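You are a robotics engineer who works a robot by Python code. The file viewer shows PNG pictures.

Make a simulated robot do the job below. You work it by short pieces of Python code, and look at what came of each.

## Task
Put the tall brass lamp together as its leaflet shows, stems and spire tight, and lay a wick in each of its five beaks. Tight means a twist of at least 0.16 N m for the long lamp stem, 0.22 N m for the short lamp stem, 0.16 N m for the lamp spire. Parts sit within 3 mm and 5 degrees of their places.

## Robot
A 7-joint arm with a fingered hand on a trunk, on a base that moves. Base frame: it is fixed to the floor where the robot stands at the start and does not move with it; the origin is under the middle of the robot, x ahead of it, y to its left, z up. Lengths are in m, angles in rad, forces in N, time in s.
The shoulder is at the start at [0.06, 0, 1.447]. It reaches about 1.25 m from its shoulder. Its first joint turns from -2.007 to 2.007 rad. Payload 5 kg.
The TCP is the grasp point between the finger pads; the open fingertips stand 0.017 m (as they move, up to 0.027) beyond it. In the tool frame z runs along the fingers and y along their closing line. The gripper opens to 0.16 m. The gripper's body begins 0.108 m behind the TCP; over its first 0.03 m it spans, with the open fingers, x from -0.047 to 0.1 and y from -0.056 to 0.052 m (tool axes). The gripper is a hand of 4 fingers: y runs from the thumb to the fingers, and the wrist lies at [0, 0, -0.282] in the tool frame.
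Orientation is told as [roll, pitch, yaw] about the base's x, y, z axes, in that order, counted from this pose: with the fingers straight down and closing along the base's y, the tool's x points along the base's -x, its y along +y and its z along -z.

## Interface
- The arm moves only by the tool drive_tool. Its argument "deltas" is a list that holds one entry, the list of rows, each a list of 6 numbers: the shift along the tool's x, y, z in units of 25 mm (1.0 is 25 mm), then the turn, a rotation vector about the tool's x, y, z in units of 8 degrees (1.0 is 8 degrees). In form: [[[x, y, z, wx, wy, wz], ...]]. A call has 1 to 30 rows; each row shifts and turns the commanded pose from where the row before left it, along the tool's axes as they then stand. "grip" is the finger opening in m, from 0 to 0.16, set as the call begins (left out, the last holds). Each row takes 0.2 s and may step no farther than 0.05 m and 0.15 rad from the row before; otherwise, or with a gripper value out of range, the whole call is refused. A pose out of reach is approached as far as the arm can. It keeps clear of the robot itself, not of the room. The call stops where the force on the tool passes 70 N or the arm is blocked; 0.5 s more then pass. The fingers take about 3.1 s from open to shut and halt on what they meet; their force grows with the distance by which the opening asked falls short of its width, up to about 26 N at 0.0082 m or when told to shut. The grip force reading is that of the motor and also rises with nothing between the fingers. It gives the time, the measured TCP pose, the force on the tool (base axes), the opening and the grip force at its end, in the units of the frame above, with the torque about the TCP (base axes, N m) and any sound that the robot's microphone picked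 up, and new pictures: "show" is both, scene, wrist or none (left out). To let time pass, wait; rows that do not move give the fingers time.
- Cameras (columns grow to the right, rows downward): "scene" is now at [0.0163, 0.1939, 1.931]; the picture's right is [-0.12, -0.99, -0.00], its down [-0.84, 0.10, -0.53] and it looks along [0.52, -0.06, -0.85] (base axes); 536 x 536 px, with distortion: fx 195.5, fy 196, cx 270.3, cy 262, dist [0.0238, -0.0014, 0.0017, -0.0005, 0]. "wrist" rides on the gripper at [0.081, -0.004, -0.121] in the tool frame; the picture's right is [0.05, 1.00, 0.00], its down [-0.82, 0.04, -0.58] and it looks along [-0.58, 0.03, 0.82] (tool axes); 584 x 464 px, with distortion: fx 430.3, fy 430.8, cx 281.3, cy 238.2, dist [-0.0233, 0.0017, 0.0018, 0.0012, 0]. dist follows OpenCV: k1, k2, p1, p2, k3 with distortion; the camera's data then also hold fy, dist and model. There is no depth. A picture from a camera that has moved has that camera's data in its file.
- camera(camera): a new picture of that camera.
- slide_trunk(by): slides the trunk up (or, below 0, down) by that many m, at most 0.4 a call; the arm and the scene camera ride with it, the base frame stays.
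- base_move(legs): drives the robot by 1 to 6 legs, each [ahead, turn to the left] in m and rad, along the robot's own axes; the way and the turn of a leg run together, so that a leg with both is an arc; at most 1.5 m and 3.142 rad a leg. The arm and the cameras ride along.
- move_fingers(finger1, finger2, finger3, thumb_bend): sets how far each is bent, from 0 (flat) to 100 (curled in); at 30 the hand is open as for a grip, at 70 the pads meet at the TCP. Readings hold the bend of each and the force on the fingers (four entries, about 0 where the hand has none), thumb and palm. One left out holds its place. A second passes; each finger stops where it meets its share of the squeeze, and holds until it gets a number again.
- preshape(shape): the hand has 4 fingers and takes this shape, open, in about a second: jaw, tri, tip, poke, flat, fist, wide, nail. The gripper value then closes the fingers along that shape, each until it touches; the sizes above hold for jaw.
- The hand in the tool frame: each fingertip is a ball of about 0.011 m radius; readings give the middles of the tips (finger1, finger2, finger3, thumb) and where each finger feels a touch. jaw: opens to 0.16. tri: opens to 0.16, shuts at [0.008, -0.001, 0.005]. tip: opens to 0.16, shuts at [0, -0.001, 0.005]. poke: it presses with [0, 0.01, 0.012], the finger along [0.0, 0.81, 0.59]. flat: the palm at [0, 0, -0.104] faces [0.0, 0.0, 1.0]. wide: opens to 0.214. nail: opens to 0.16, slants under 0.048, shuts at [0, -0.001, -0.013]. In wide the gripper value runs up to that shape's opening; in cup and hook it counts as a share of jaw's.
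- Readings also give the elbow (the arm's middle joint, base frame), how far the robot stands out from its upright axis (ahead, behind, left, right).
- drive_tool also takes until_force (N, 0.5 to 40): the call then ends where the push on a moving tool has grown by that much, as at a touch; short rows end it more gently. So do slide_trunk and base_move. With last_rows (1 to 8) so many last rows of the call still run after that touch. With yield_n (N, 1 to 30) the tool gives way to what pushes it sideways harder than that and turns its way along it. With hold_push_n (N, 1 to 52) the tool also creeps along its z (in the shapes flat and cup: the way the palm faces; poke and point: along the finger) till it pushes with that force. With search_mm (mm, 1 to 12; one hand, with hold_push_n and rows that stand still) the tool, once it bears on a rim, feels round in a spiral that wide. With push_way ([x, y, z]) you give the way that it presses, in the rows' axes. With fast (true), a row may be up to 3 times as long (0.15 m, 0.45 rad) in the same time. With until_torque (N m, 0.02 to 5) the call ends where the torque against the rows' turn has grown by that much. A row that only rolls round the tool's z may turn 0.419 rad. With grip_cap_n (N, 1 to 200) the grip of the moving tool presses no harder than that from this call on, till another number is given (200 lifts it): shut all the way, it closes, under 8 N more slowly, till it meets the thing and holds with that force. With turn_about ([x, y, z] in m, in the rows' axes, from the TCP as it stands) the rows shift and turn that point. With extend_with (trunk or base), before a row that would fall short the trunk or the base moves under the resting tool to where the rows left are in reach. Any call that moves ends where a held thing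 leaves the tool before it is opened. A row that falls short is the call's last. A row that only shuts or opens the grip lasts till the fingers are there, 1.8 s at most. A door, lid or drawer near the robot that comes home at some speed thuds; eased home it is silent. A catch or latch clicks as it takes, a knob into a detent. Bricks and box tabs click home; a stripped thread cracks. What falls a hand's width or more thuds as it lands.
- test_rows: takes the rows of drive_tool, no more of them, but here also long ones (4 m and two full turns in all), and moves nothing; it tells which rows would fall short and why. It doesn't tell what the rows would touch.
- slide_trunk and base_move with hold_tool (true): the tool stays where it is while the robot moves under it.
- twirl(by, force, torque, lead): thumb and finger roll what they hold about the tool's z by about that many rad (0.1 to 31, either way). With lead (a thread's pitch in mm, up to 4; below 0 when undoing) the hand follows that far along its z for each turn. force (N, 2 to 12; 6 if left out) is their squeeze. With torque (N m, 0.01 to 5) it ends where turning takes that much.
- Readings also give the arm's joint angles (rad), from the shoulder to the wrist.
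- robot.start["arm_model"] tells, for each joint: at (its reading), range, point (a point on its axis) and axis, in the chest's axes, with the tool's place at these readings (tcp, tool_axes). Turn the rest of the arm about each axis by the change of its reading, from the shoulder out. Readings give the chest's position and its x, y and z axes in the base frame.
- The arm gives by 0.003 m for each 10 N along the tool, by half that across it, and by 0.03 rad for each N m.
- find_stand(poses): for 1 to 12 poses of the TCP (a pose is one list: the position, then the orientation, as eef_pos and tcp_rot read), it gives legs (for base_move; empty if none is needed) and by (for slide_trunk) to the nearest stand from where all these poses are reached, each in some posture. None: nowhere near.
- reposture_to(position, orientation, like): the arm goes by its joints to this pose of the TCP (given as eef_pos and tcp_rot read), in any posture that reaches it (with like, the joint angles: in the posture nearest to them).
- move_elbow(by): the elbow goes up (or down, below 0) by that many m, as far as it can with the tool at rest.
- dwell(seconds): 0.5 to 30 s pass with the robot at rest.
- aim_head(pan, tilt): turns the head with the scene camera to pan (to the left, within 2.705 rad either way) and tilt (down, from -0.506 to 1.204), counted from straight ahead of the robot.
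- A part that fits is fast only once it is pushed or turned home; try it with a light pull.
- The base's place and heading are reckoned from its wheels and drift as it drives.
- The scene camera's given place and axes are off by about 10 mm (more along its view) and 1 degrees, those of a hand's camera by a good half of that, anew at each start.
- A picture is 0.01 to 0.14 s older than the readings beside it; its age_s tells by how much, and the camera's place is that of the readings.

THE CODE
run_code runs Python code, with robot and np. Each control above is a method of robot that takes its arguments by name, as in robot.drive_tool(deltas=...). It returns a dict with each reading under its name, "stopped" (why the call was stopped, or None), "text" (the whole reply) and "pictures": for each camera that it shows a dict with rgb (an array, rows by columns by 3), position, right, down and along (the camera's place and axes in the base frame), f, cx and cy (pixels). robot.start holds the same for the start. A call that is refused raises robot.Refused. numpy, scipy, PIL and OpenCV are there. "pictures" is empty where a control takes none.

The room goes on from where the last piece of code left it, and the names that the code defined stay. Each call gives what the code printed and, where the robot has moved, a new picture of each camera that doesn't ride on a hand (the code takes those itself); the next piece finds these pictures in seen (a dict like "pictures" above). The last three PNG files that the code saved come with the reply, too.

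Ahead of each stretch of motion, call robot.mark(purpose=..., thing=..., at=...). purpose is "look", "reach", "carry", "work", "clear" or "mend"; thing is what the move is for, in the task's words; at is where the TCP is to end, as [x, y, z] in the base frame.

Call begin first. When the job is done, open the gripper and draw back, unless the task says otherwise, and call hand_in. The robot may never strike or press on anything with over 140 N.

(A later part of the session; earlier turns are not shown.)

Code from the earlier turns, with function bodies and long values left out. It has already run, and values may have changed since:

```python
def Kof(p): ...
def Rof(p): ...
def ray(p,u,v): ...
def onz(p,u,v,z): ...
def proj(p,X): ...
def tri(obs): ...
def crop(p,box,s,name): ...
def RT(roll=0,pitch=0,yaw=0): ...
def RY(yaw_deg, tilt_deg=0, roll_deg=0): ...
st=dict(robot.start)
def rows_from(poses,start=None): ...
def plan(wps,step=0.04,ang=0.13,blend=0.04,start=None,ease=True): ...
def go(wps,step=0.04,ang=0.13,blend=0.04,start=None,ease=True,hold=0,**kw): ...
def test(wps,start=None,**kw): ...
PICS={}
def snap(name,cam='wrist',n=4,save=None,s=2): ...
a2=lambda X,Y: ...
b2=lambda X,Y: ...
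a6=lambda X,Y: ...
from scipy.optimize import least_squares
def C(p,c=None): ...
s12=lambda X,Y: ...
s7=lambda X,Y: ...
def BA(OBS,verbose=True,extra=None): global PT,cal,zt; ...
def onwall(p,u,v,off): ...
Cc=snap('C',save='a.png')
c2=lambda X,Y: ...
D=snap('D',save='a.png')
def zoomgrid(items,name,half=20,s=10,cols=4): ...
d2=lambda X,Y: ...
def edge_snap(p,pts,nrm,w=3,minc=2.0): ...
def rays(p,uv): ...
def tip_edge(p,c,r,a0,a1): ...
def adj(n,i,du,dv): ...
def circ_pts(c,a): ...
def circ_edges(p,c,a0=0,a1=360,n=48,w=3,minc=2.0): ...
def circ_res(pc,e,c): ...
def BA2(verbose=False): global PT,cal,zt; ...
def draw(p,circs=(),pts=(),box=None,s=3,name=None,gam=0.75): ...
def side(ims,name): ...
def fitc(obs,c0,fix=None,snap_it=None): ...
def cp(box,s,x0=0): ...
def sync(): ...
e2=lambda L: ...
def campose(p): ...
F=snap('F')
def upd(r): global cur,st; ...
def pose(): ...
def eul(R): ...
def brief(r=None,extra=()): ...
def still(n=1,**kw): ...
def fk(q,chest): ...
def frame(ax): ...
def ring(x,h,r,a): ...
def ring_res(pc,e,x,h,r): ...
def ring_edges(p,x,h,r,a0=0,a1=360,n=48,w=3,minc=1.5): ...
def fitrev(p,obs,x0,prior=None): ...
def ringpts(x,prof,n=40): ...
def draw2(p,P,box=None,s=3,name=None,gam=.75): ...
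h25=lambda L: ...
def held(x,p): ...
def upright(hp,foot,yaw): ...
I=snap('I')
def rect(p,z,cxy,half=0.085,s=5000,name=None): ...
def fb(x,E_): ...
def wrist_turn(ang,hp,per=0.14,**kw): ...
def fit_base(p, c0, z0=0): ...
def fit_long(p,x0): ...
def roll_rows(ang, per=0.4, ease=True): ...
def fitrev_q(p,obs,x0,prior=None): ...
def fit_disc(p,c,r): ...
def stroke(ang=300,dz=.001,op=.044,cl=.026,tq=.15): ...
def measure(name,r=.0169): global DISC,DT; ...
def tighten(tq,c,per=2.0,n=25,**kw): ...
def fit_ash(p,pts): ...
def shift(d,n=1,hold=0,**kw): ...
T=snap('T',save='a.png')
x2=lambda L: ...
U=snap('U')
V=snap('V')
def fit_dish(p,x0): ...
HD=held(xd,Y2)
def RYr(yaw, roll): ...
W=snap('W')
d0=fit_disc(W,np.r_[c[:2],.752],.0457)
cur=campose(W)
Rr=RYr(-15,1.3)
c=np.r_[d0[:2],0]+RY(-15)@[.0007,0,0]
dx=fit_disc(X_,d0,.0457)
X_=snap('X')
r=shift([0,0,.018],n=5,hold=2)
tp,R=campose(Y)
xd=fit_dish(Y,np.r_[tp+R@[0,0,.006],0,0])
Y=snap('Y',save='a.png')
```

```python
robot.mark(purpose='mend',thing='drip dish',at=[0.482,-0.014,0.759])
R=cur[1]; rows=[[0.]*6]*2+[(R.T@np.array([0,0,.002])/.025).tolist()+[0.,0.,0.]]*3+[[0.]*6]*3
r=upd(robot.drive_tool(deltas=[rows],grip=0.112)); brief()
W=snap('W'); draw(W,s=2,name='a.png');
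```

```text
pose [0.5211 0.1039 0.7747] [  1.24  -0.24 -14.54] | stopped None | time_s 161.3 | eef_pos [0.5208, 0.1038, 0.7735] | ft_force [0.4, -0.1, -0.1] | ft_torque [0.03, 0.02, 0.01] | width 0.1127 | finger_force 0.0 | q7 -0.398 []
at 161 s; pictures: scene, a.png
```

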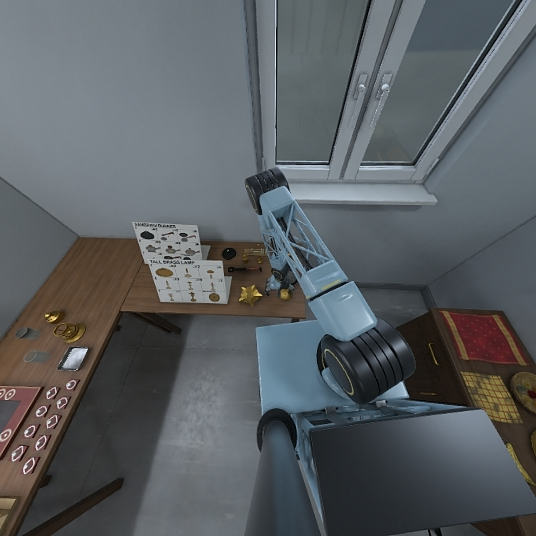

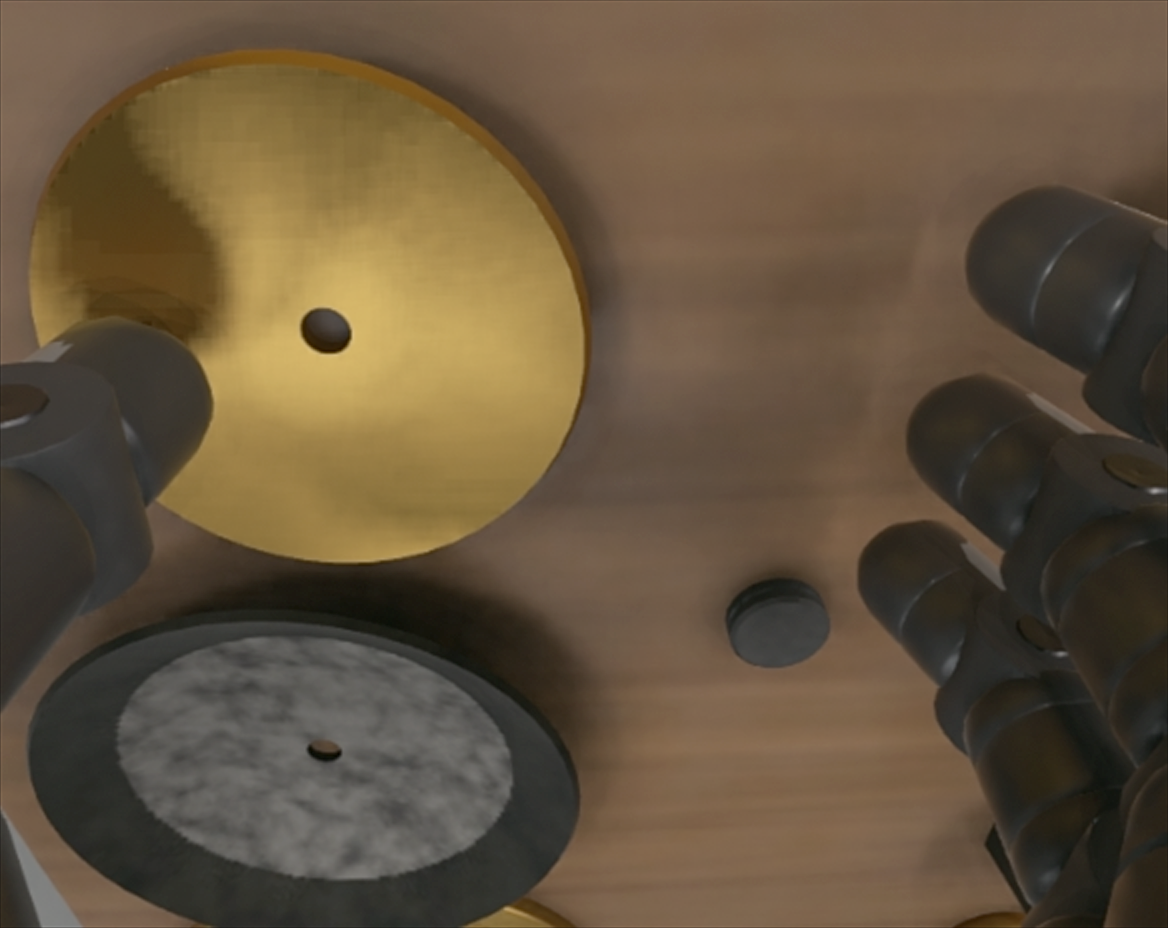

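```python
d0=onz(C(W),*x2([(326,331)])[0],.744); d0=fit_disc(W,np.r_[d0[:2],.752],.0457); print(d0)
cur=campose(W); Rr=RYr(-12,1.0)
go([((d0[0],d0[1],0.775),Rr),((d0[0],d0[1],0.765),Rr)],step=.014,blend=.004,ease=False,grip=0.102)
r=shift([0,0,-.012],n=4,until_force=3)
r=shift([0,0,.001],n=1,hold=5,grip=0.0,grip_cap_n=3); print(r['finger forces'])
X_=snap('X'); dx=fit_disc(X_,d0,.0457); tp,R=campose(X_); print(dx,R.T@(dx-tp))
draw(X_,[[*dx,.0457]],s=2,name='a.png');
```

```text
[0.5102 0.0631 0.7526]
pose [0.5113 0.0642 0.7648] [  0.76  -0.33 -12.14] | stopped None | time_s 162.5 | eef_pos [0.5099, 0.0653, 0.7649] | ft_force [-0.3, 0.4, -0.2] | ft_torque [-0.03, 0.03, -0.02] | width 0.102 | finger_force 0.1 | q7 -0.445 []
pose [0.5125 0.0647 0.7592] [  0.71  -0.29 -12.19] | stopped stopped in row 4: the force on the tool changed by as much as was asked; the commanded pose now lies on the row's line, as far along as the tool got | time_s 163.8 | eef_pos [0.5115, 0.0638, 0.759] | ft_force [-0.7, 0.0, 1.1] | ft_torque [-0.09, 0.02, -0.01] | width 0.1019 | finger_force 0.1 | finger forces [0.0, 0.1, 0.1, 0.0, 1.0, 0.1] | mean force None | q7 -0.445 []
pose [0.5102 0.065  0.7598] [  0.76  -0.33 -12.13] | stopped None | time_s 166.2 | eef_pos [0.5094, 0.0644, 0.7585] | ft_force [-0.7, -0.1, 0.2] | ft_torque [0.0, 0.03, -0.03] | width 0.0818 | finger_force 3.2 | finger forces [1.0, 0.4, 1.1, 0.1, 2.5, 0.0] | mean force [-0.01, 0.37, 0.31] | q7 -0.445 []
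[1.0, 0.4, 1.1, 0.1, 2.5, 0.0]
[0.5105 0.0634 0.7533] [-0.0006 -0.0016  0.0066]
at 166 s; pictures: scene, a.png
```

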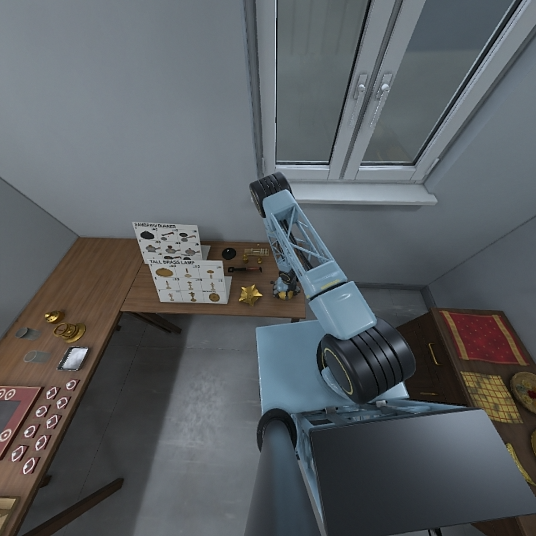

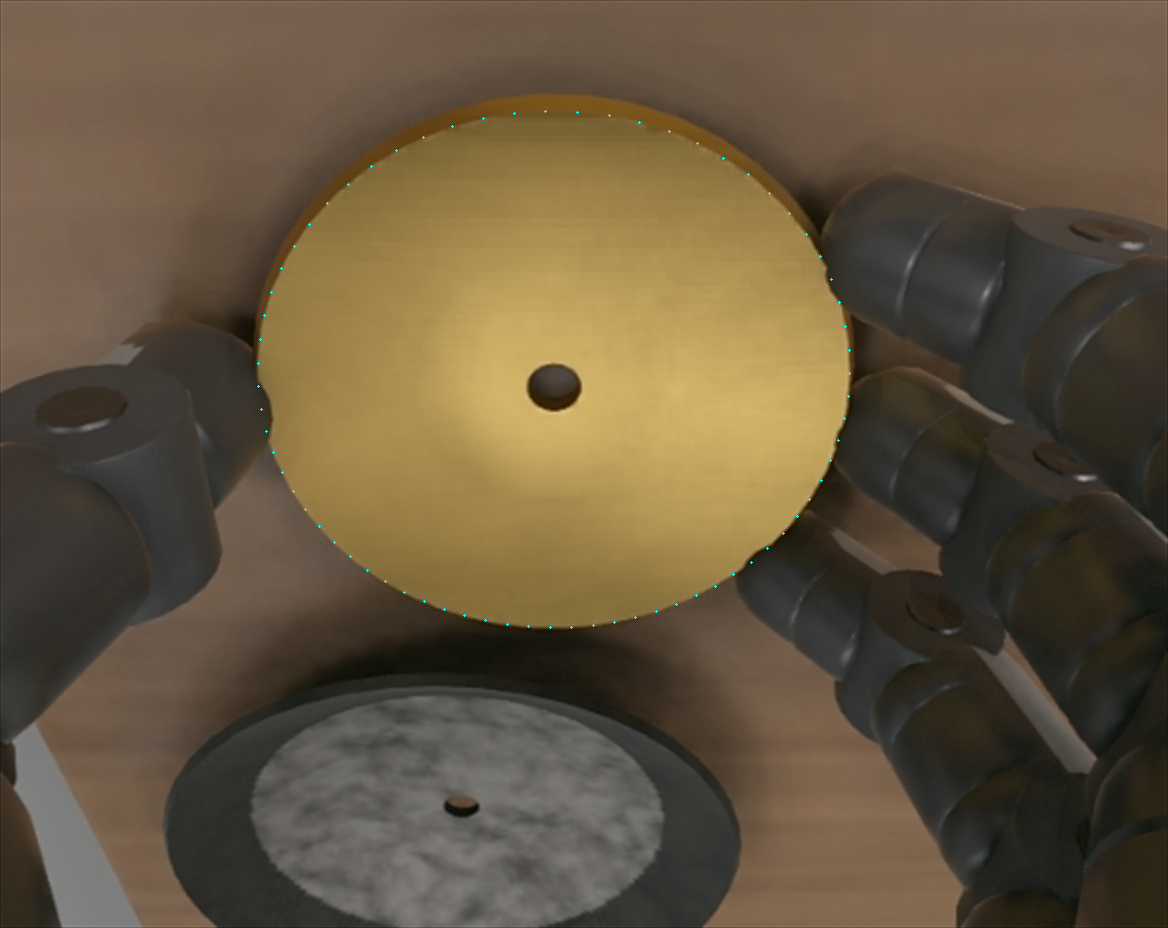

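```python
p,R=pose()
go([((0.484,-0.011,p[2]),RYr(-9,0.8))],step=.009,grip=0.078,grip_cap_n=3); print(st['finger forces'])
X_=snap('X'); tp,R=campose(X_); dx=fit_disc(X_,tp+R@[-.0006,-.0016,.0066],.0457); print(dx,R.T@(dx-tp))
edge=lambda x:-0.0299-0.1537*(x-0.3506)
draw(X_,[[*dx,.0457]],[[x,edge(x),.7405] for x in np.arange(.40,.62,.02)],s=2,name='a.png');
```

```text
pose [ 0.4845 -0.0138  0.7605] [ 1.13  0.13 -9.24] | stopped None | time_s 168.7 | eef_pos [0.484, -0.0125, 0.7611] | ft_force [1.1, 1.9, 3.2] | ft_torque [0.02, 0.0, 0.0] | width 0.0806 | finger_force 3.2 | q7 -0.534 []
[1.7, 1.0, 2.0, 0.0, 2.0, 0.0]
[ 0.485  -0.0145  0.7522] [-0.0007 -0.0008  0.0083]
at 169 s; pictures: scene, a.png
```

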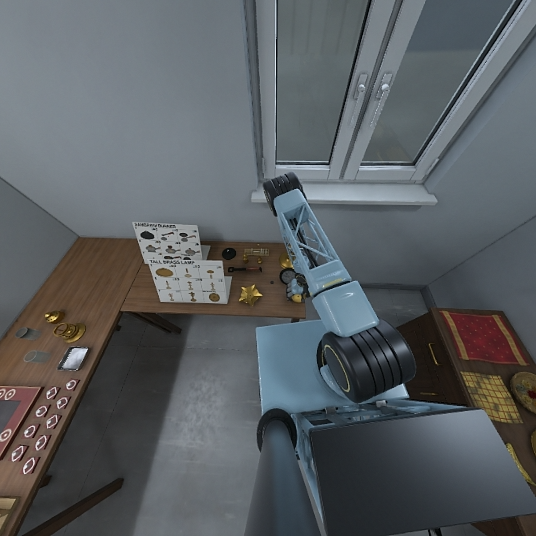

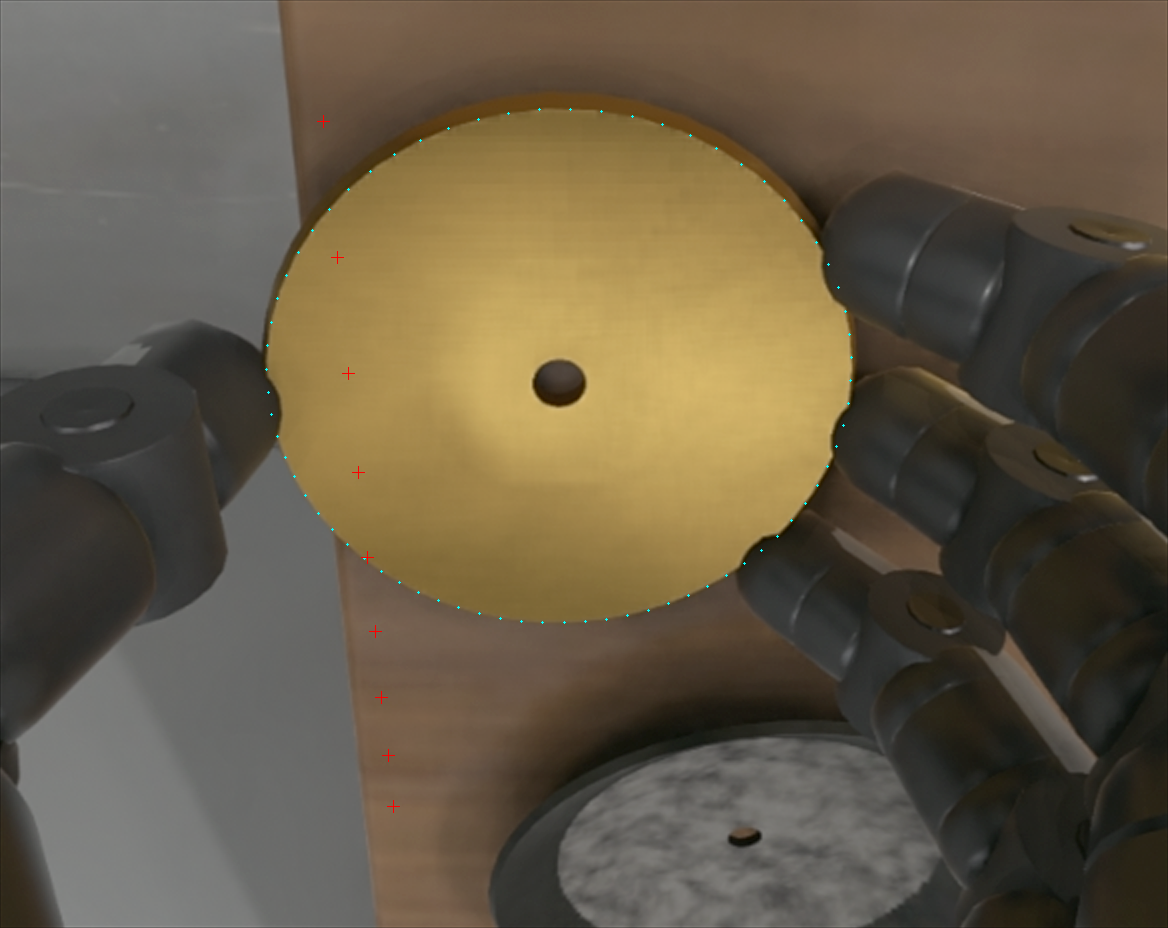

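```python
still(1,grip=0.096)
p,R=pose(); Rr=RYr(-9,4.3)
go([((dx[0],dx[1]-.001,0.7595),Rr)],ang=.035,ease=False)
r=shift([0,0,-.009],n=4,until_force=3); print(r.get('touch'))
r=still(7,grip=0.074,grip_cap_n=8,hold_push_n=3); print(r['finger forces'],r.get('touch'),r['fingertips'])
X_=snap('X'); xd=fit_dish(X_,np.r_[dx,0,0]); print(held(xd,X_))
draw2(X_,ringpts(xd,[(0,.0457)],80),s=2,name='a.png');
```

```text
pose [ 0.4847 -0.0137  0.7607] [ 1.03  0.19 -9.26] | stopped None | time_s 171.1 | eef_pos [0.4841, -0.0124, 0.7613] | ft_force [0.3, 0.0, 0.4] | ft_torque [-0.03, -0.02, 0.03] | width 0.097 | finger_force 0.1 | q7 -0.534 []
pose [ 0.4844 -0.0137  0.7579] [ 4.16  0.11 -8.8 ] | stopped None | time_s 171.8 | eef_pos [0.4831, -0.0153, 0.7592] | ft_force [0.7, 0.9, 0.7] | ft_torque [0.01, -0.02, -0.01] | width 0.0972 | finger_force 0.1 | q7 -0.546 []
pose [ 0.4842 -0.015   0.7548] [ 4.18  0.22 -8.8 ] | stopped stopped in row 4: the force on the tool changed by as much as was asked; the commanded pose now lies on the row's line, as far along as the tool got | time_s 173.0 | eef_pos [0.4845, -0.0139, 0.7546] | ft_force [-0.8, 0.2, 1.3] | ft_torque [0.02, -0.04, 0.02] | width 0.0972 | finger_force 0.1 | finger forces [0.0, 0.1, 0.8, 0.0, 0.0, 0.0] | mean force None | q7 -0.546 []
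[None, None, [-0.0314, 0.0627, 0.019], None]
pose [ 0.4846 -0.0139  0.7543] [ 4.57  0.06 -8.73] | stopped None | time_s 175.5 | eef_pos [0.4841, -0.0144, 0.754] | ft_force [0.0, 1.3, 2.9] | ft_torque [0.21, -0.1, 0.05] | width 0.0804 | finger_force 8.2 | q7 -0.548 []
[2.2, 4.8, 2.8, 0.0, 6.5, 0.1] [[0.0264, 0.044, 0.0107], [-0.0004, 0.0467, 0.0081], [-0.0309, 0.0483, 0.018], [-0.0003, -0.0434, -0.0019]] [[0.0309, 0.0481, 0.0057], [0.0002, 0.0551, 0.0072], [-0.0298, 0.0479, 0.0064], [0.0, -0.053, 0.0042]]
dish [ 0.4848 -0.014   0.7515 -0.0143 -0.0469] in tool [-0.0002 -0.0003  0.0028]
(array([-0.0002, -0.0003,  0.0028]), array([ 0.0081,  0.0312, -0.9995]))
at 176 s; pictures: scene, a.png
```

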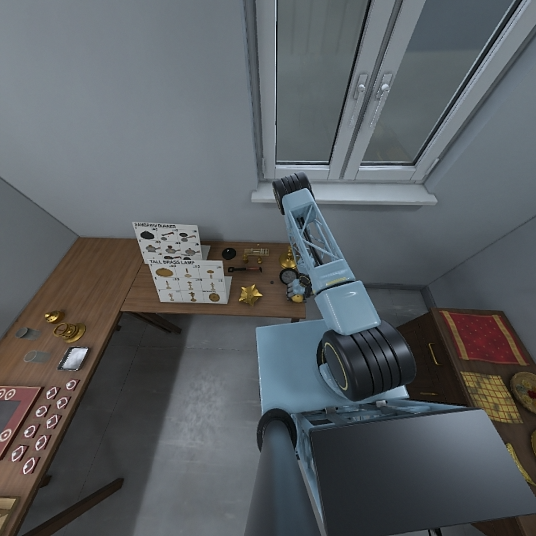

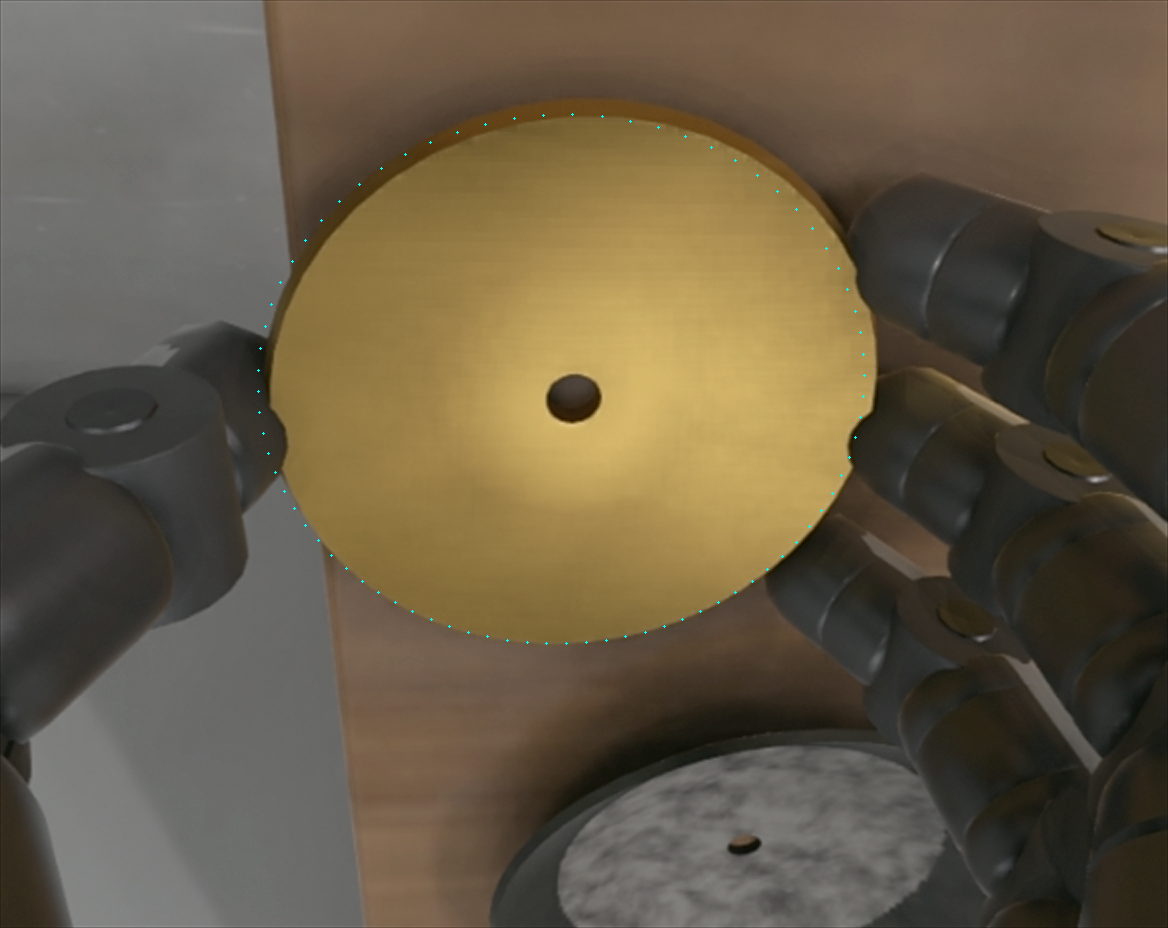

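```python
def fit_dish(p,x0,ws=(7,5,3,2,1.5)):
    x=np.array(x0,float)
    for w_ in ws:
        e=ring_edges(p,x,0,.0457,n=120,w=w_); pc=C(p)
        x=least_squares(lambda x:ring_res(pc,e,x,0,.0457),x,loss='soft_l1' if w_>2.5 else 'cauchy',f_scale=.5,x_scale=[.001,.001,.001,.01,.01]).x
    print('dish',x,'in tool',held(x,p)); return x
xd=fit_dish(X_,np.r_[xd[:3]+[0,.0018,0],0,0],ws=(3,2.5,2,1.5))
p,R=pose()
go([(p+[0,.002,.008],R),(p+[.008,.045,.018],R)],step=.007,blend=.005,hold=2); print(st['finger forces'],st.get('touch'),st.get('mean force'))
Y=snap('Y'); tp,R=campose(Y); h_=held(xd,X_); a=R@h_[1]; xd=fit_dish(Y,np.r_[tp+R@h_[0],a[:2]/a[2]],ws=(3,2.5,2,1.5))
draw2(Y,ringpts(xd,[(0,.0457)],80),s=2,name='a.png');
```

```text
dish [ 0.4851 -0.0114  0.7521  0.0048  0.0151] in tool (array([-0.0001,  0.0023,  0.0024]), array([-0.0014,  0.0952, -0.9955]))
pose [0.4946 0.0314 0.7707] [ 4.18 -0.08 -8.78] | stopped None | time_s 178.0 | eef_pos [0.4916, 0.032, 0.7705] | ft_force [0.3, -0.5, -2.3] | ft_torque [0.0, 0.0, 0.0] | width 0.0793 | finger_force 7.6 | q7 -0.52 []
[1.4, 4.6, 0.5, 0.0, 6.8, 0.1] [[0.0257, 0.0403, 0.0061], [0.0002, 0.0473, 0.0069], [-0.0246, 0.0383, 0.0068], [-0.0005, -0.0444, -0.0022]] [-0.23, 0.17, -2.3]
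dish [0.4951 0.0337 0.7681 0.0126 0.0289] in tool (array([-0.0001,  0.0022,  0.0027]), array([-0.0094,  0.1031, -0.9946]))
at 178 s; pictures: scene, a.png
```

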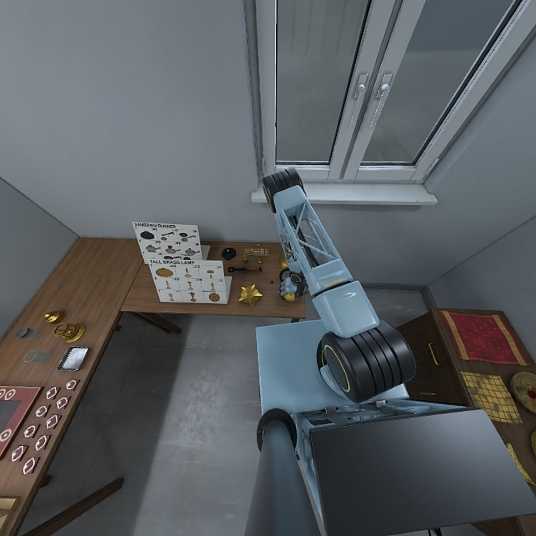

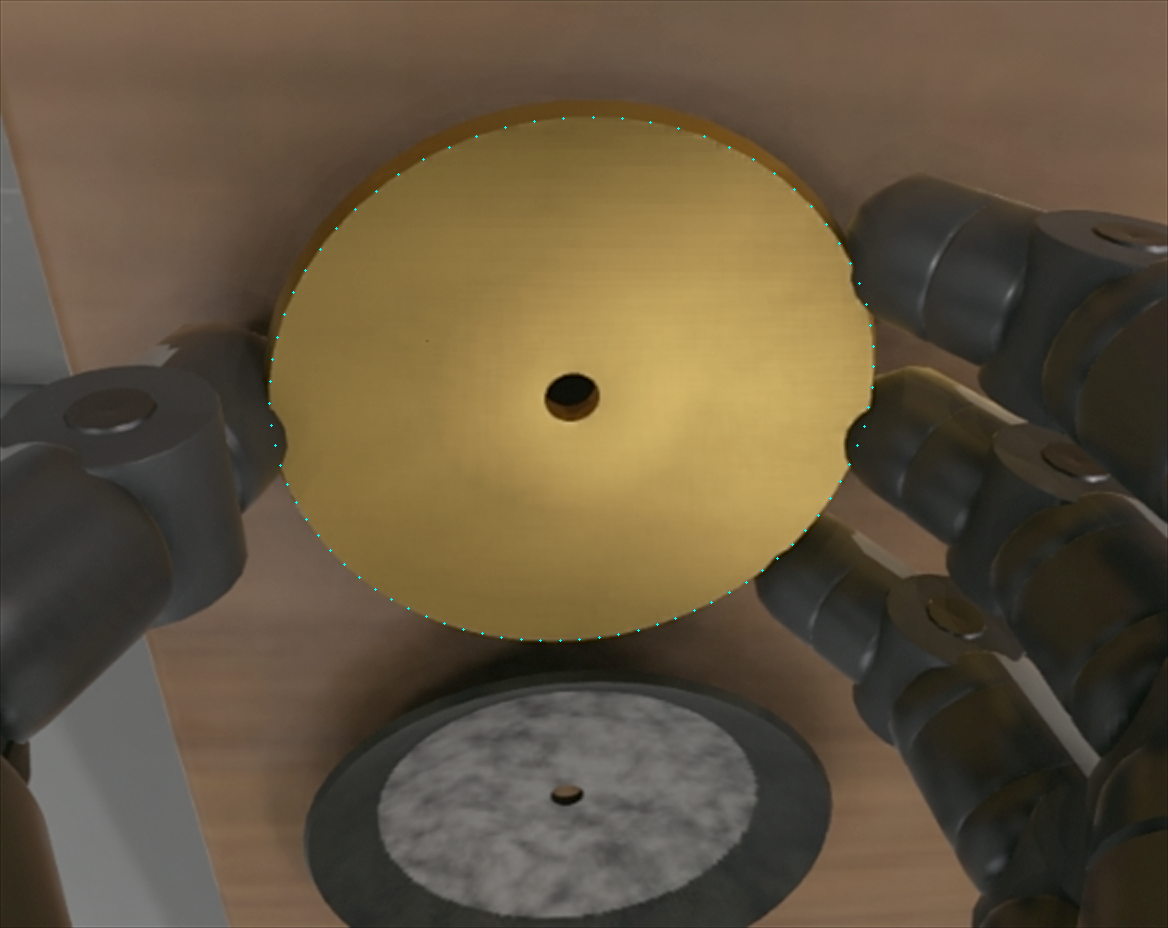

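```python
def dish_now(name):
    global xd,HD
    p=snap(name); tp,R=campose(p); a=R@HD[1]; xd=fit_dish(p,np.r_[tp+R@HD[0],a[:2]/a[2]],ws=(3,2.5,2,1.5)); HD=held(xd,p)
    print('finger side z',HD[0][2]+HD[1][1]*.045); return p
HD=held(xd,Y)
r=still(3,grip=0.062,grip_cap_n=9); print(r['finger forces'],r.get('touch'))
p_=dish_now('Y')
p,R=pose()
go([(p+[.004,.03,.03],R)],step=.012); print(st['finger forces'],st.get('touch'))
p_=dish_now('Y')
```

```text
pose [0.4945 0.0314 0.7707] [ 4.19 -0.07 -8.78] | stopped None | time_s 178.8 | eef_pos [0.4916, 0.032, 0.7704] | ft_force [0.8, 0.6, -2.7] | ft_torque [0.04, -0.01, -0.02] | width 0.0793 | finger_force 9.3 | q7 -0.52 []
[2.1, 5.3, 0.5, 0.0, 8.2, 0.1] [[0.0256, 0.0404, 0.006], [0.0007, 0.0469, 0.006], [-0.0252, 0.0374, 0.007], [0.0001, -0.0446, -0.0012]]
dish [0.4949 0.0335 0.7679 0.0083 0.0261] in tool (array([-0.0001,  0.002 ,  0.003 ]), array([-0.0055,  0.0999, -0.995 ]))
finger side z 0.007448720154325658
pose [0.4959 0.0503 0.7914] [ 4.24 -0.   -8.67] | stopped stopped in row 5: the held thing left the tool; the commanded pose is now the measured one | time_s 180.2 | eef_pos [0.495, 0.0512, 0.7896] | ft_force [-0.1, 0.2, 0.4] | ft_torque [-0.01, 0.0, -0.06] | width 0.0612 | finger_force 8.5 | q7 -0.508 []
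[0.0, 0.0, 0.0, 0.0, 0.0, 0.1] None
dish [0.4963 0.053  0.7874 0.0117 0.0462] in tool (array([0.    , 0.0025, 0.0042]), array([-0.0047,  0.1211, -0.9926]))
finger side z 0.009633429313387709
at 180 s; pictures: scene
```

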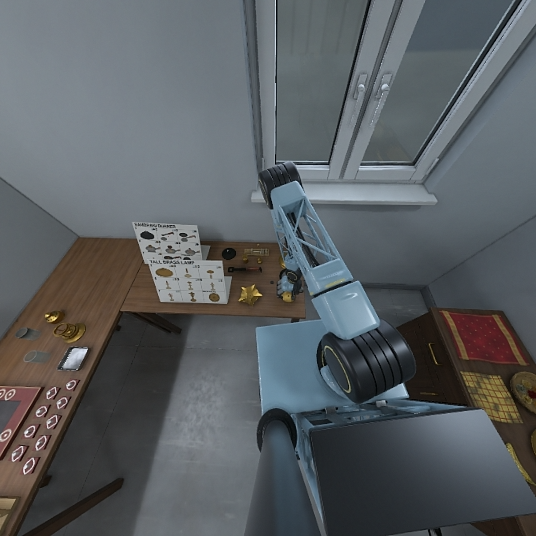

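```python
W=snap('W'); draw(W,s=2,name='a.png'); print(st['text'])
```

```text
time_s: 180.2
eef_pos: [0.495, 0.0512, 0.7896]
tcp_rot: [0.074, 0.001, -0.153]
ft_force: [-0.1, 0.2, 0.4]
ft_torque: [-0.01, 0.0, -0.06]
width: 0.0612
finger_force: 8.5
shape: jaw
bend: [55.0, 54.0, 54.0, 55.0]
finger forces: [0.0, 0.0, 0.0, 0.0, 0.0, 0.1]
fingertips: [[0.0304, 0.0405, 0.0059], [0.0002, 0.0417, 0.0067], [-0.0298, 0.0416, 0.0065], [-0.0003, -0.0419, 0.0041]]
joint angles: [-0.248, 1.323, -0.164, 2.058, -0.73, -0.346, -0.508]
elbow: [0.5403, 0.1142, 1.5242]
joints allow a turn about the tool's z of: [6.109, -3.142]
trunk travel left (down, up): [-0.798, 0.192]
robot x, y, heading: [-0.0014, 0.0033, -0.001]
stands out: [0.621, 0.31, 0.35, 0.35]
chest position: [0.0009, -0.0002, 1.4419]
chest axes: [[1.0, -0.0001, -0.0001], [0.0001, 1.0, 0.0], [0.0001, 0.0, 1.0]]
head pan, tilt: [-0.12, 1.014]
stopped in row 5: the held thing left the tool; the commanded pose is now the measured one
at 180 s; pictures: a.png
```

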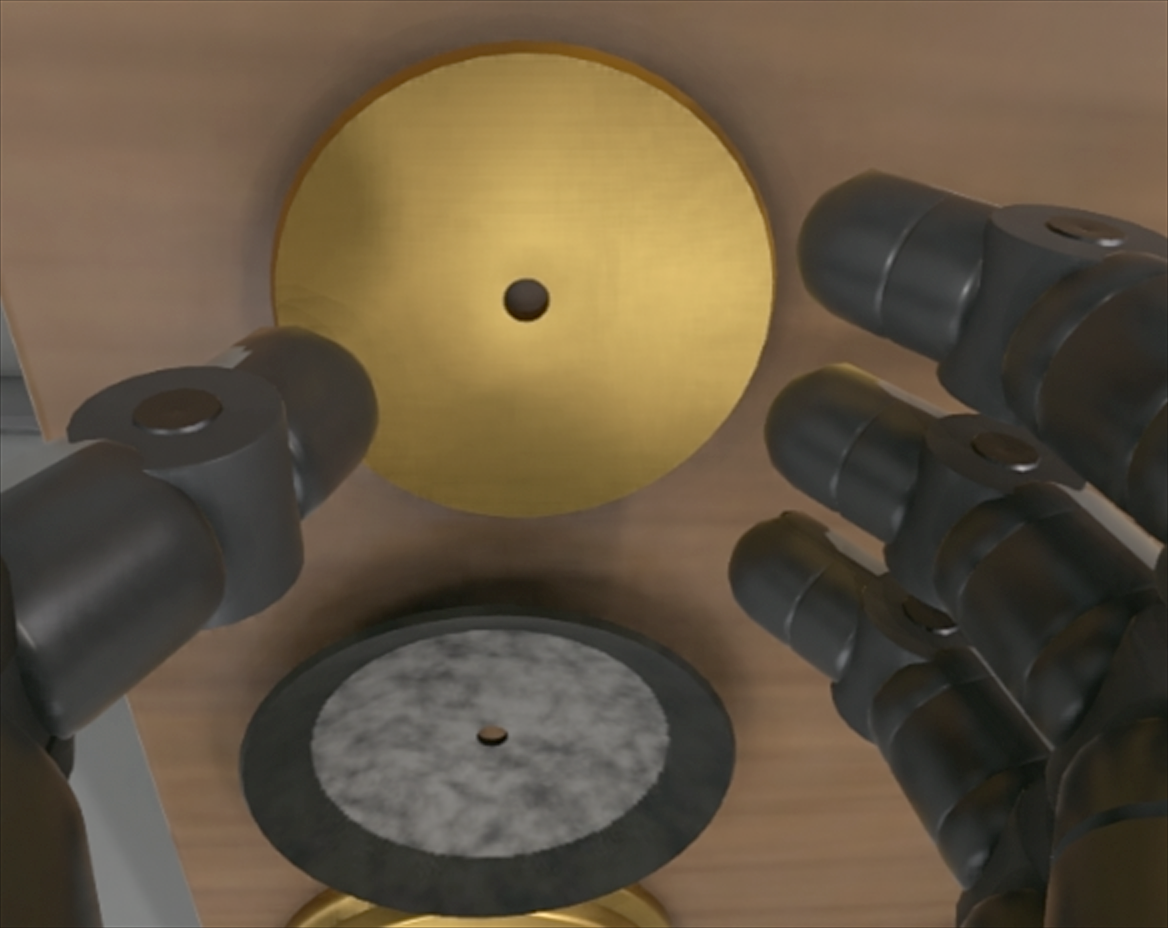

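```python
d0=onz(C(W),*x2([(526,300)])[0],.744); d0=fit_disc(W,np.r_[d0[:2],.752],.0457); print('dish',d0)
side([draw(PICS['N'],box=(245,330,285,370),s=12),draw(T,box=(283,316,323,356),s=12),draw(Cc,box=(160,5,200,45),s=12)],'a.png')
side([draw(V,box=(524,0,584,100),s=8),draw(U,box=(534,10,584,90),s=10),draw(PICS['E'],box=(440,0,520,30),s=8)],'b.png')
for n,(X_p,Y_p) in dict(a=(563,362),b=(635,345),c=(644,398),d=(568,420)).items(): print(n,onz(C(D),X_p/2,Y_p/2,.7405))
print(tri([(C(D),*x2([(644,398)])[0]),(C(PICS['E']),*x2([(668,546)])[0]),(C(F),*x2([(891,370)])[0])]))
```

```text
dish [0.4942 0.0464 0.7529]
a [0.7114 0.1964 0.7405]
b [0.685  0.202  0.7405]
c [0.6909 0.2236 0.7405]
d [0.7208 0.2194 0.7405]
(array([0.6867, 0.2075, 0.7714]), [0.0013976202500271776, 0.00020941351644784438, 0.001268192977386027])
at 180 s; pictures: a.png, b.png
```

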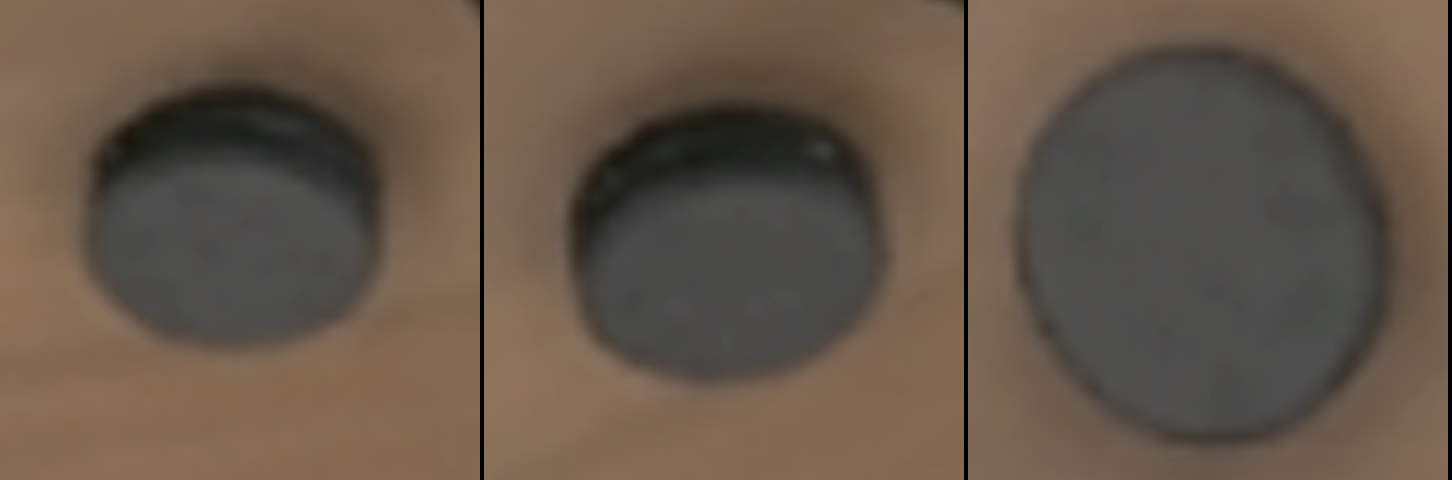

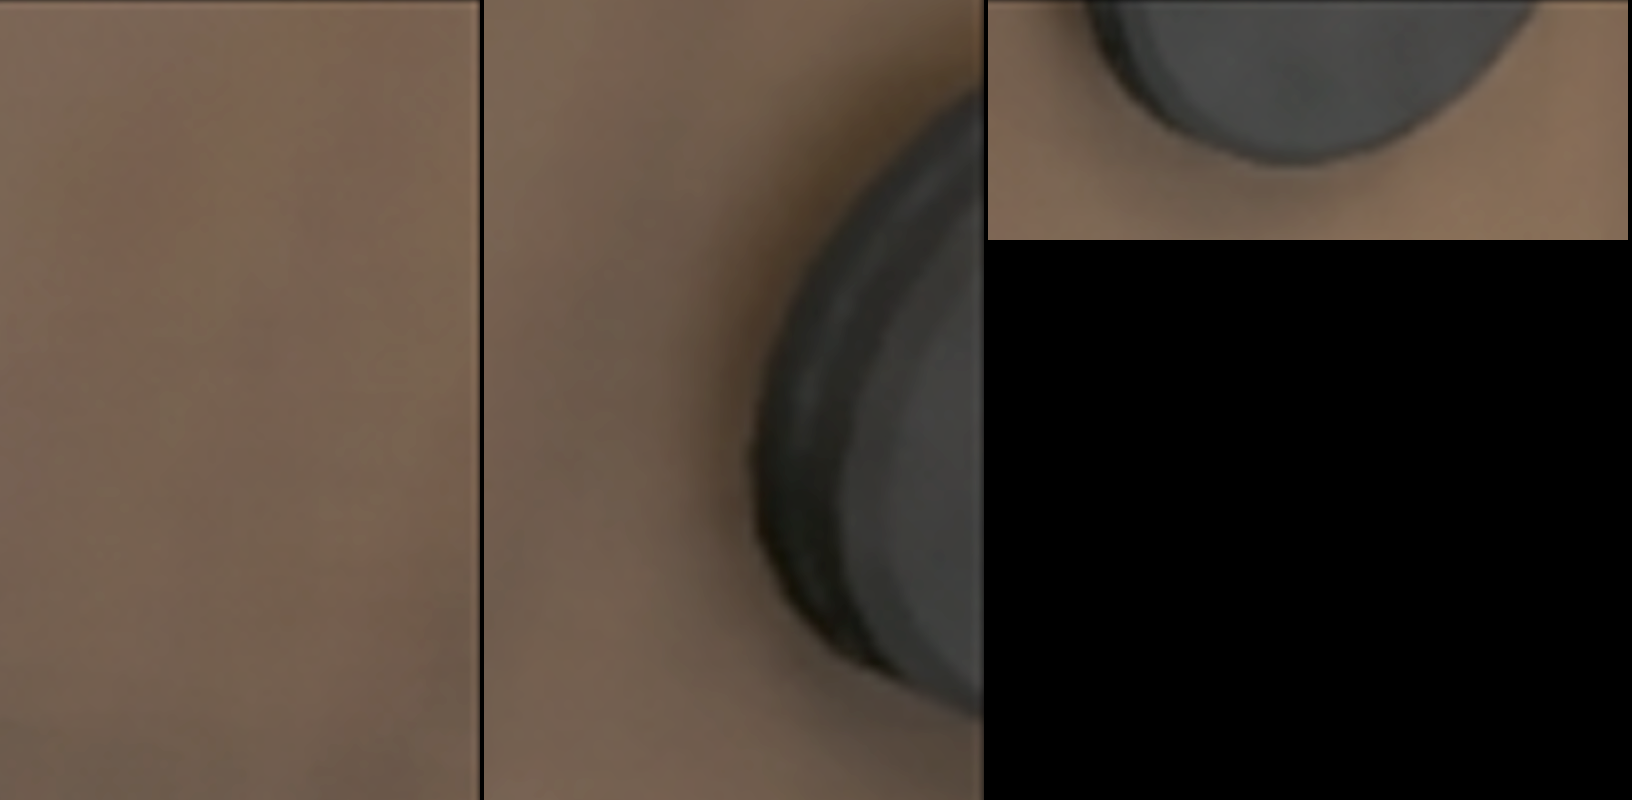

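```python
COAL=np.array([0.5991,0.1387])
robot.mark(purpose='mend',thing='drip dish',at=[COAL[0],COAL[1],0.757])
cur=campose(W); Rr=RYr(-10,0.8)
go([((d0[0],d0[1],0.783),Rr)],step=.01,ease=False,grip=0.102,hold=3)
go([((d0[0],d0[1],0.765),Rr)],step=.012,ease=False)
r=shift([0,0,-.012],n=4,until_force=3)
r=still(5,grip=0.076,grip_cap_n=4,hold_push_n=1.5); print(r['finger forces'])
p,R=pose()
go([((0.497,0.085,p[2]),RYr(-35,.8)),((0.510,0.118,p[2]),RYr(-88,.8))],step=.01,ang=.12,blend=.02,hold_push_n=1.5); print(st['finger forces'])
X_=snap('X'); tp,R=campose(X_); xd=fit_dish(X_,np.r_[tp+R@[-.0006,-.0012,.0066],0,0],ws=(4,3,2,1.5))
draw2(X_,np.vstack([ringpts(xd,[(0,.0457)],80),circ_pts([*COAL,.748,.011],np.linspace(0,6.28,30))]),s=2,name='a.png');
```

```text
pose [0.4939 0.0463 0.7817] [  0.7   -0.15 -10.13] | stopped None | time_s 181.5 | eef_pos [0.4929, 0.0456, 0.7814] | ft_force [-0.5, 0.4, 0.5] | ft_torque [-0.03, -0.07, 0.03] | width 0.0998 | finger_force 0.1 | q7 -0.489 []
pose [0.4933 0.0455 0.7642] [  0.64  -0.14 -10.08] | stopped None | time_s 182.4 | eef_pos [0.4926, 0.0469, 0.7642] | ft_force [0.2, 0.6, 0.5] | ft_torque [-0.02, -0.03, 0.03] | width 0.1009 | finger_force 0.1 | q7 -0.489 []
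pose [0.4939 0.0464 0.7579] [  0.75  -0.1  -10.12] | stopped stopped in row 4: the force on the tool changed by as much as was asked; the commanded pose now lies on the row's line, as far along as the tool got | time_s 183.8 | eef_pos [0.4933, 0.047, 0.7583] | ft_force [-0.5, 0.0, 0.7] | ft_torque [-0.03, 0.03, 0.0] | width 0.1012 | finger_force 0.1 | finger forces [0.5, 0.0, 0.0, 0.1, 0.5, 0.0] | mean force None | q7 -0.489 []
pose [0.494  0.0465 0.7581] [  0.84  -0.11 -10.12] | stopped None | time_s 185.3 | eef_pos [0.4934, 0.0472, 0.7586] | ft_force [0.2, 0.2, 1.8] | ft_torque [0.06, -0.04, -0.03] | width 0.0835 | finger_force 3.9 | q7 -0.489 []
[0.9, 3.2, 0.4, 0.0, 2.8, 0.0]
pose [0.5093 0.1186 0.7593] [  0.67  -0.13 -87.82] | stopped None | time_s 188.4 | eef_pos [0.5096, 0.1189, 0.7572] | ft_force [-1.1, 0.1, 0.5] | ft_torque [-0.01, -0.03, 0.02] | width 0.0827 | finger_force 3.8 | q7 0.162 []
[0.1, 3.3, 0.0, 0.1, 3.9, 0.0]
dish [ 0.5083  0.1183  0.7533  0.005  -0.0027] in tool (array([-0.0002, -0.0011,  0.0061]), array([-0.0052,  0.0166, -0.9998]))
at 188 s; pictures: scene, a.png
```

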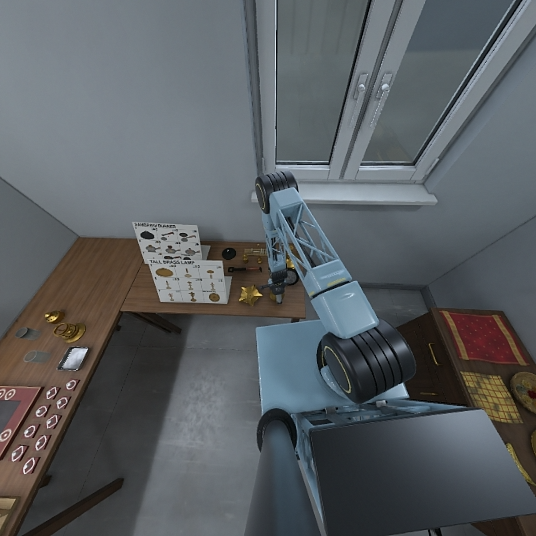

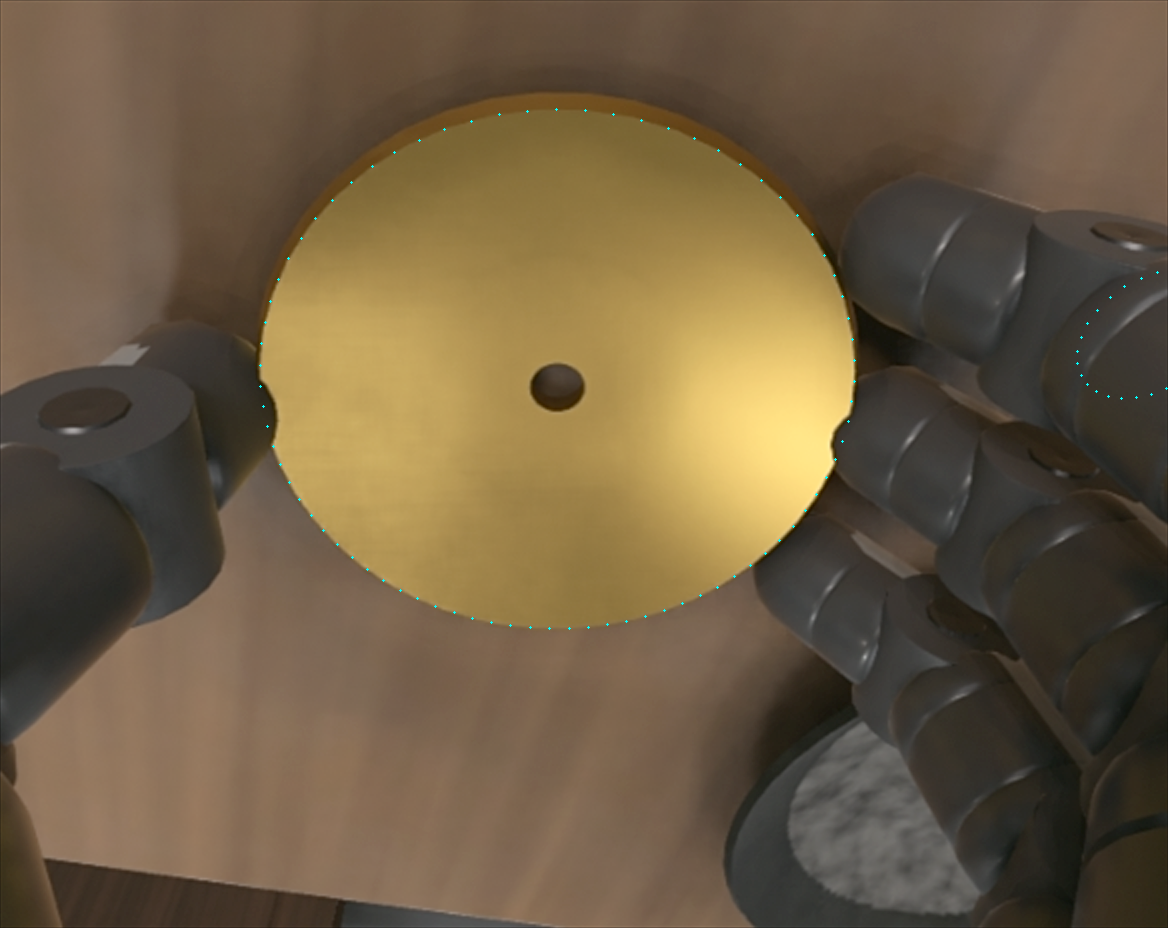

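```python
r=still(5,grip=0.0,grip_cap_n=8,hold_push_n=4); print(r['finger forces'])
HD=held(xd,X_); p_=dish_now('X')
r=shift([0,0,.0135],n=5,hold=1); print(r.get('touch'))
p_=dish_now('Y'); draw(p_,s=2,name='a.png');
```

```text
pose [0.5111 0.1176 0.759 ] [  0.87  -0.04 -87.71] | stopped None | time_s 189.8 | eef_pos [0.5097, 0.119, 0.7572] | ft_force [-1.9, -1.1, 4.3] | ft_torque [0.0, -0.02, -0.06] | width 0.0808 | finger_force 8.5 | q7 0.162 []
[1.2, 5.9, 1.0, 0.0, 7.5, 0.0]
dish [ 0.5105  0.1174  0.7529  0.0036 -0.0032] in tool (array([-0.0002, -0.0006,  0.0061]), array([-0.0041,  0.0187, -0.9998]))
finger side z 0.00694356775687319
pose [0.5077 0.1179 0.7714] [  0.41  -0.05 -87.62] | stopped stopped in row 6: the held thing left the tool; the commanded pose is now the measured one | time_s 191.7 | eef_pos [0.5065, 0.1193, 0.7706] | ft_force [-0.1, -0.3, 0.2] | ft_torque [-0.02, 0.04, 0.01] | width 0.0618 | finger_force 4.5 | finger forces [0.1, 0.2, 0.1, 0.0, 0.7, 0.0] | mean force None | q7 0.162 []
[None, None, None, [-0.0057, -0.051, 0.0169]]
dish [ 0.5077  0.1178  0.7656  0.06   -0.0685] in tool (array([-0.0001, -0.0001,  0.0058]), array([-0.0715,  0.064 , -0.9954]))
finger side z 0.008729962931226475
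at 192 s; pictures: scene, a.png
```

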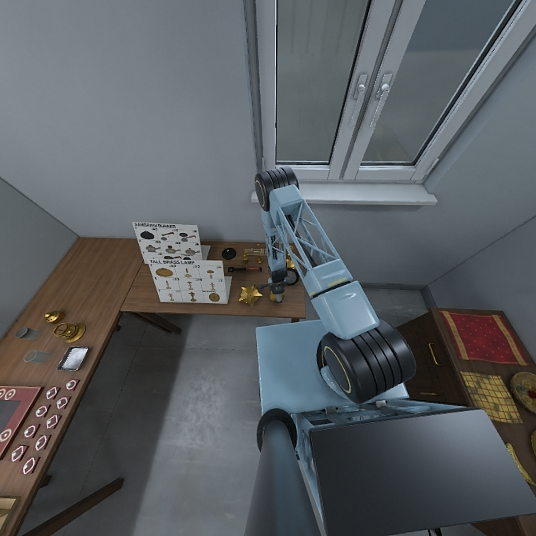

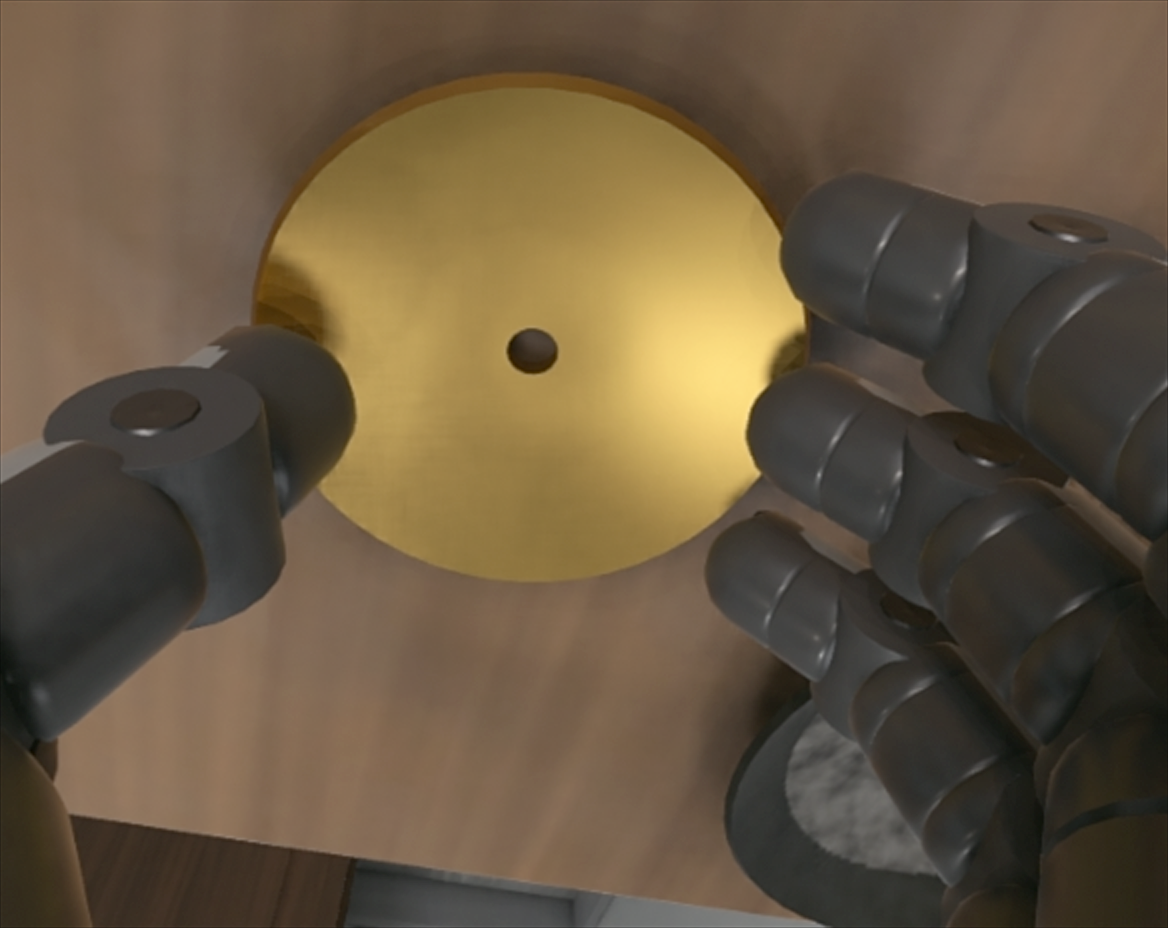

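```python
robot.mark(purpose='mend',thing='drip dish',at=[0.378,-0.012,0.751])
r=shift([0,0,.007],n=2,hold=6,grip=0.104)
W=snap('W'); tp,R=campose(W); d0=fit_disc(W,np.array([.505,.118,.7525]),.0457); d0=fit_disc(W,d0,.0457); print(d0)
draw(W,[[*d0,.0457]],s=2,name='a.png');
```

```text
pose [0.5083 0.1179 0.7771] [  0.42  -0.11 -87.68] | stopped None | time_s 193.5 | eef_pos [0.5059, 0.119, 0.778] | ft_force [-0.4, 0.2, -0.4] | ft_torque [0.01, 0.03, -0.01] | width 0.1018 | finger_force 0.0 | finger forces [0.1, 0.0, 0.0, 0.0, 0.0, 0.1] | mean force [-0.07, -0.03, -0.38] | q7 0.162 []
[0.5031 0.1174 0.7516]
at 194 s; pictures: scene, a.png
```

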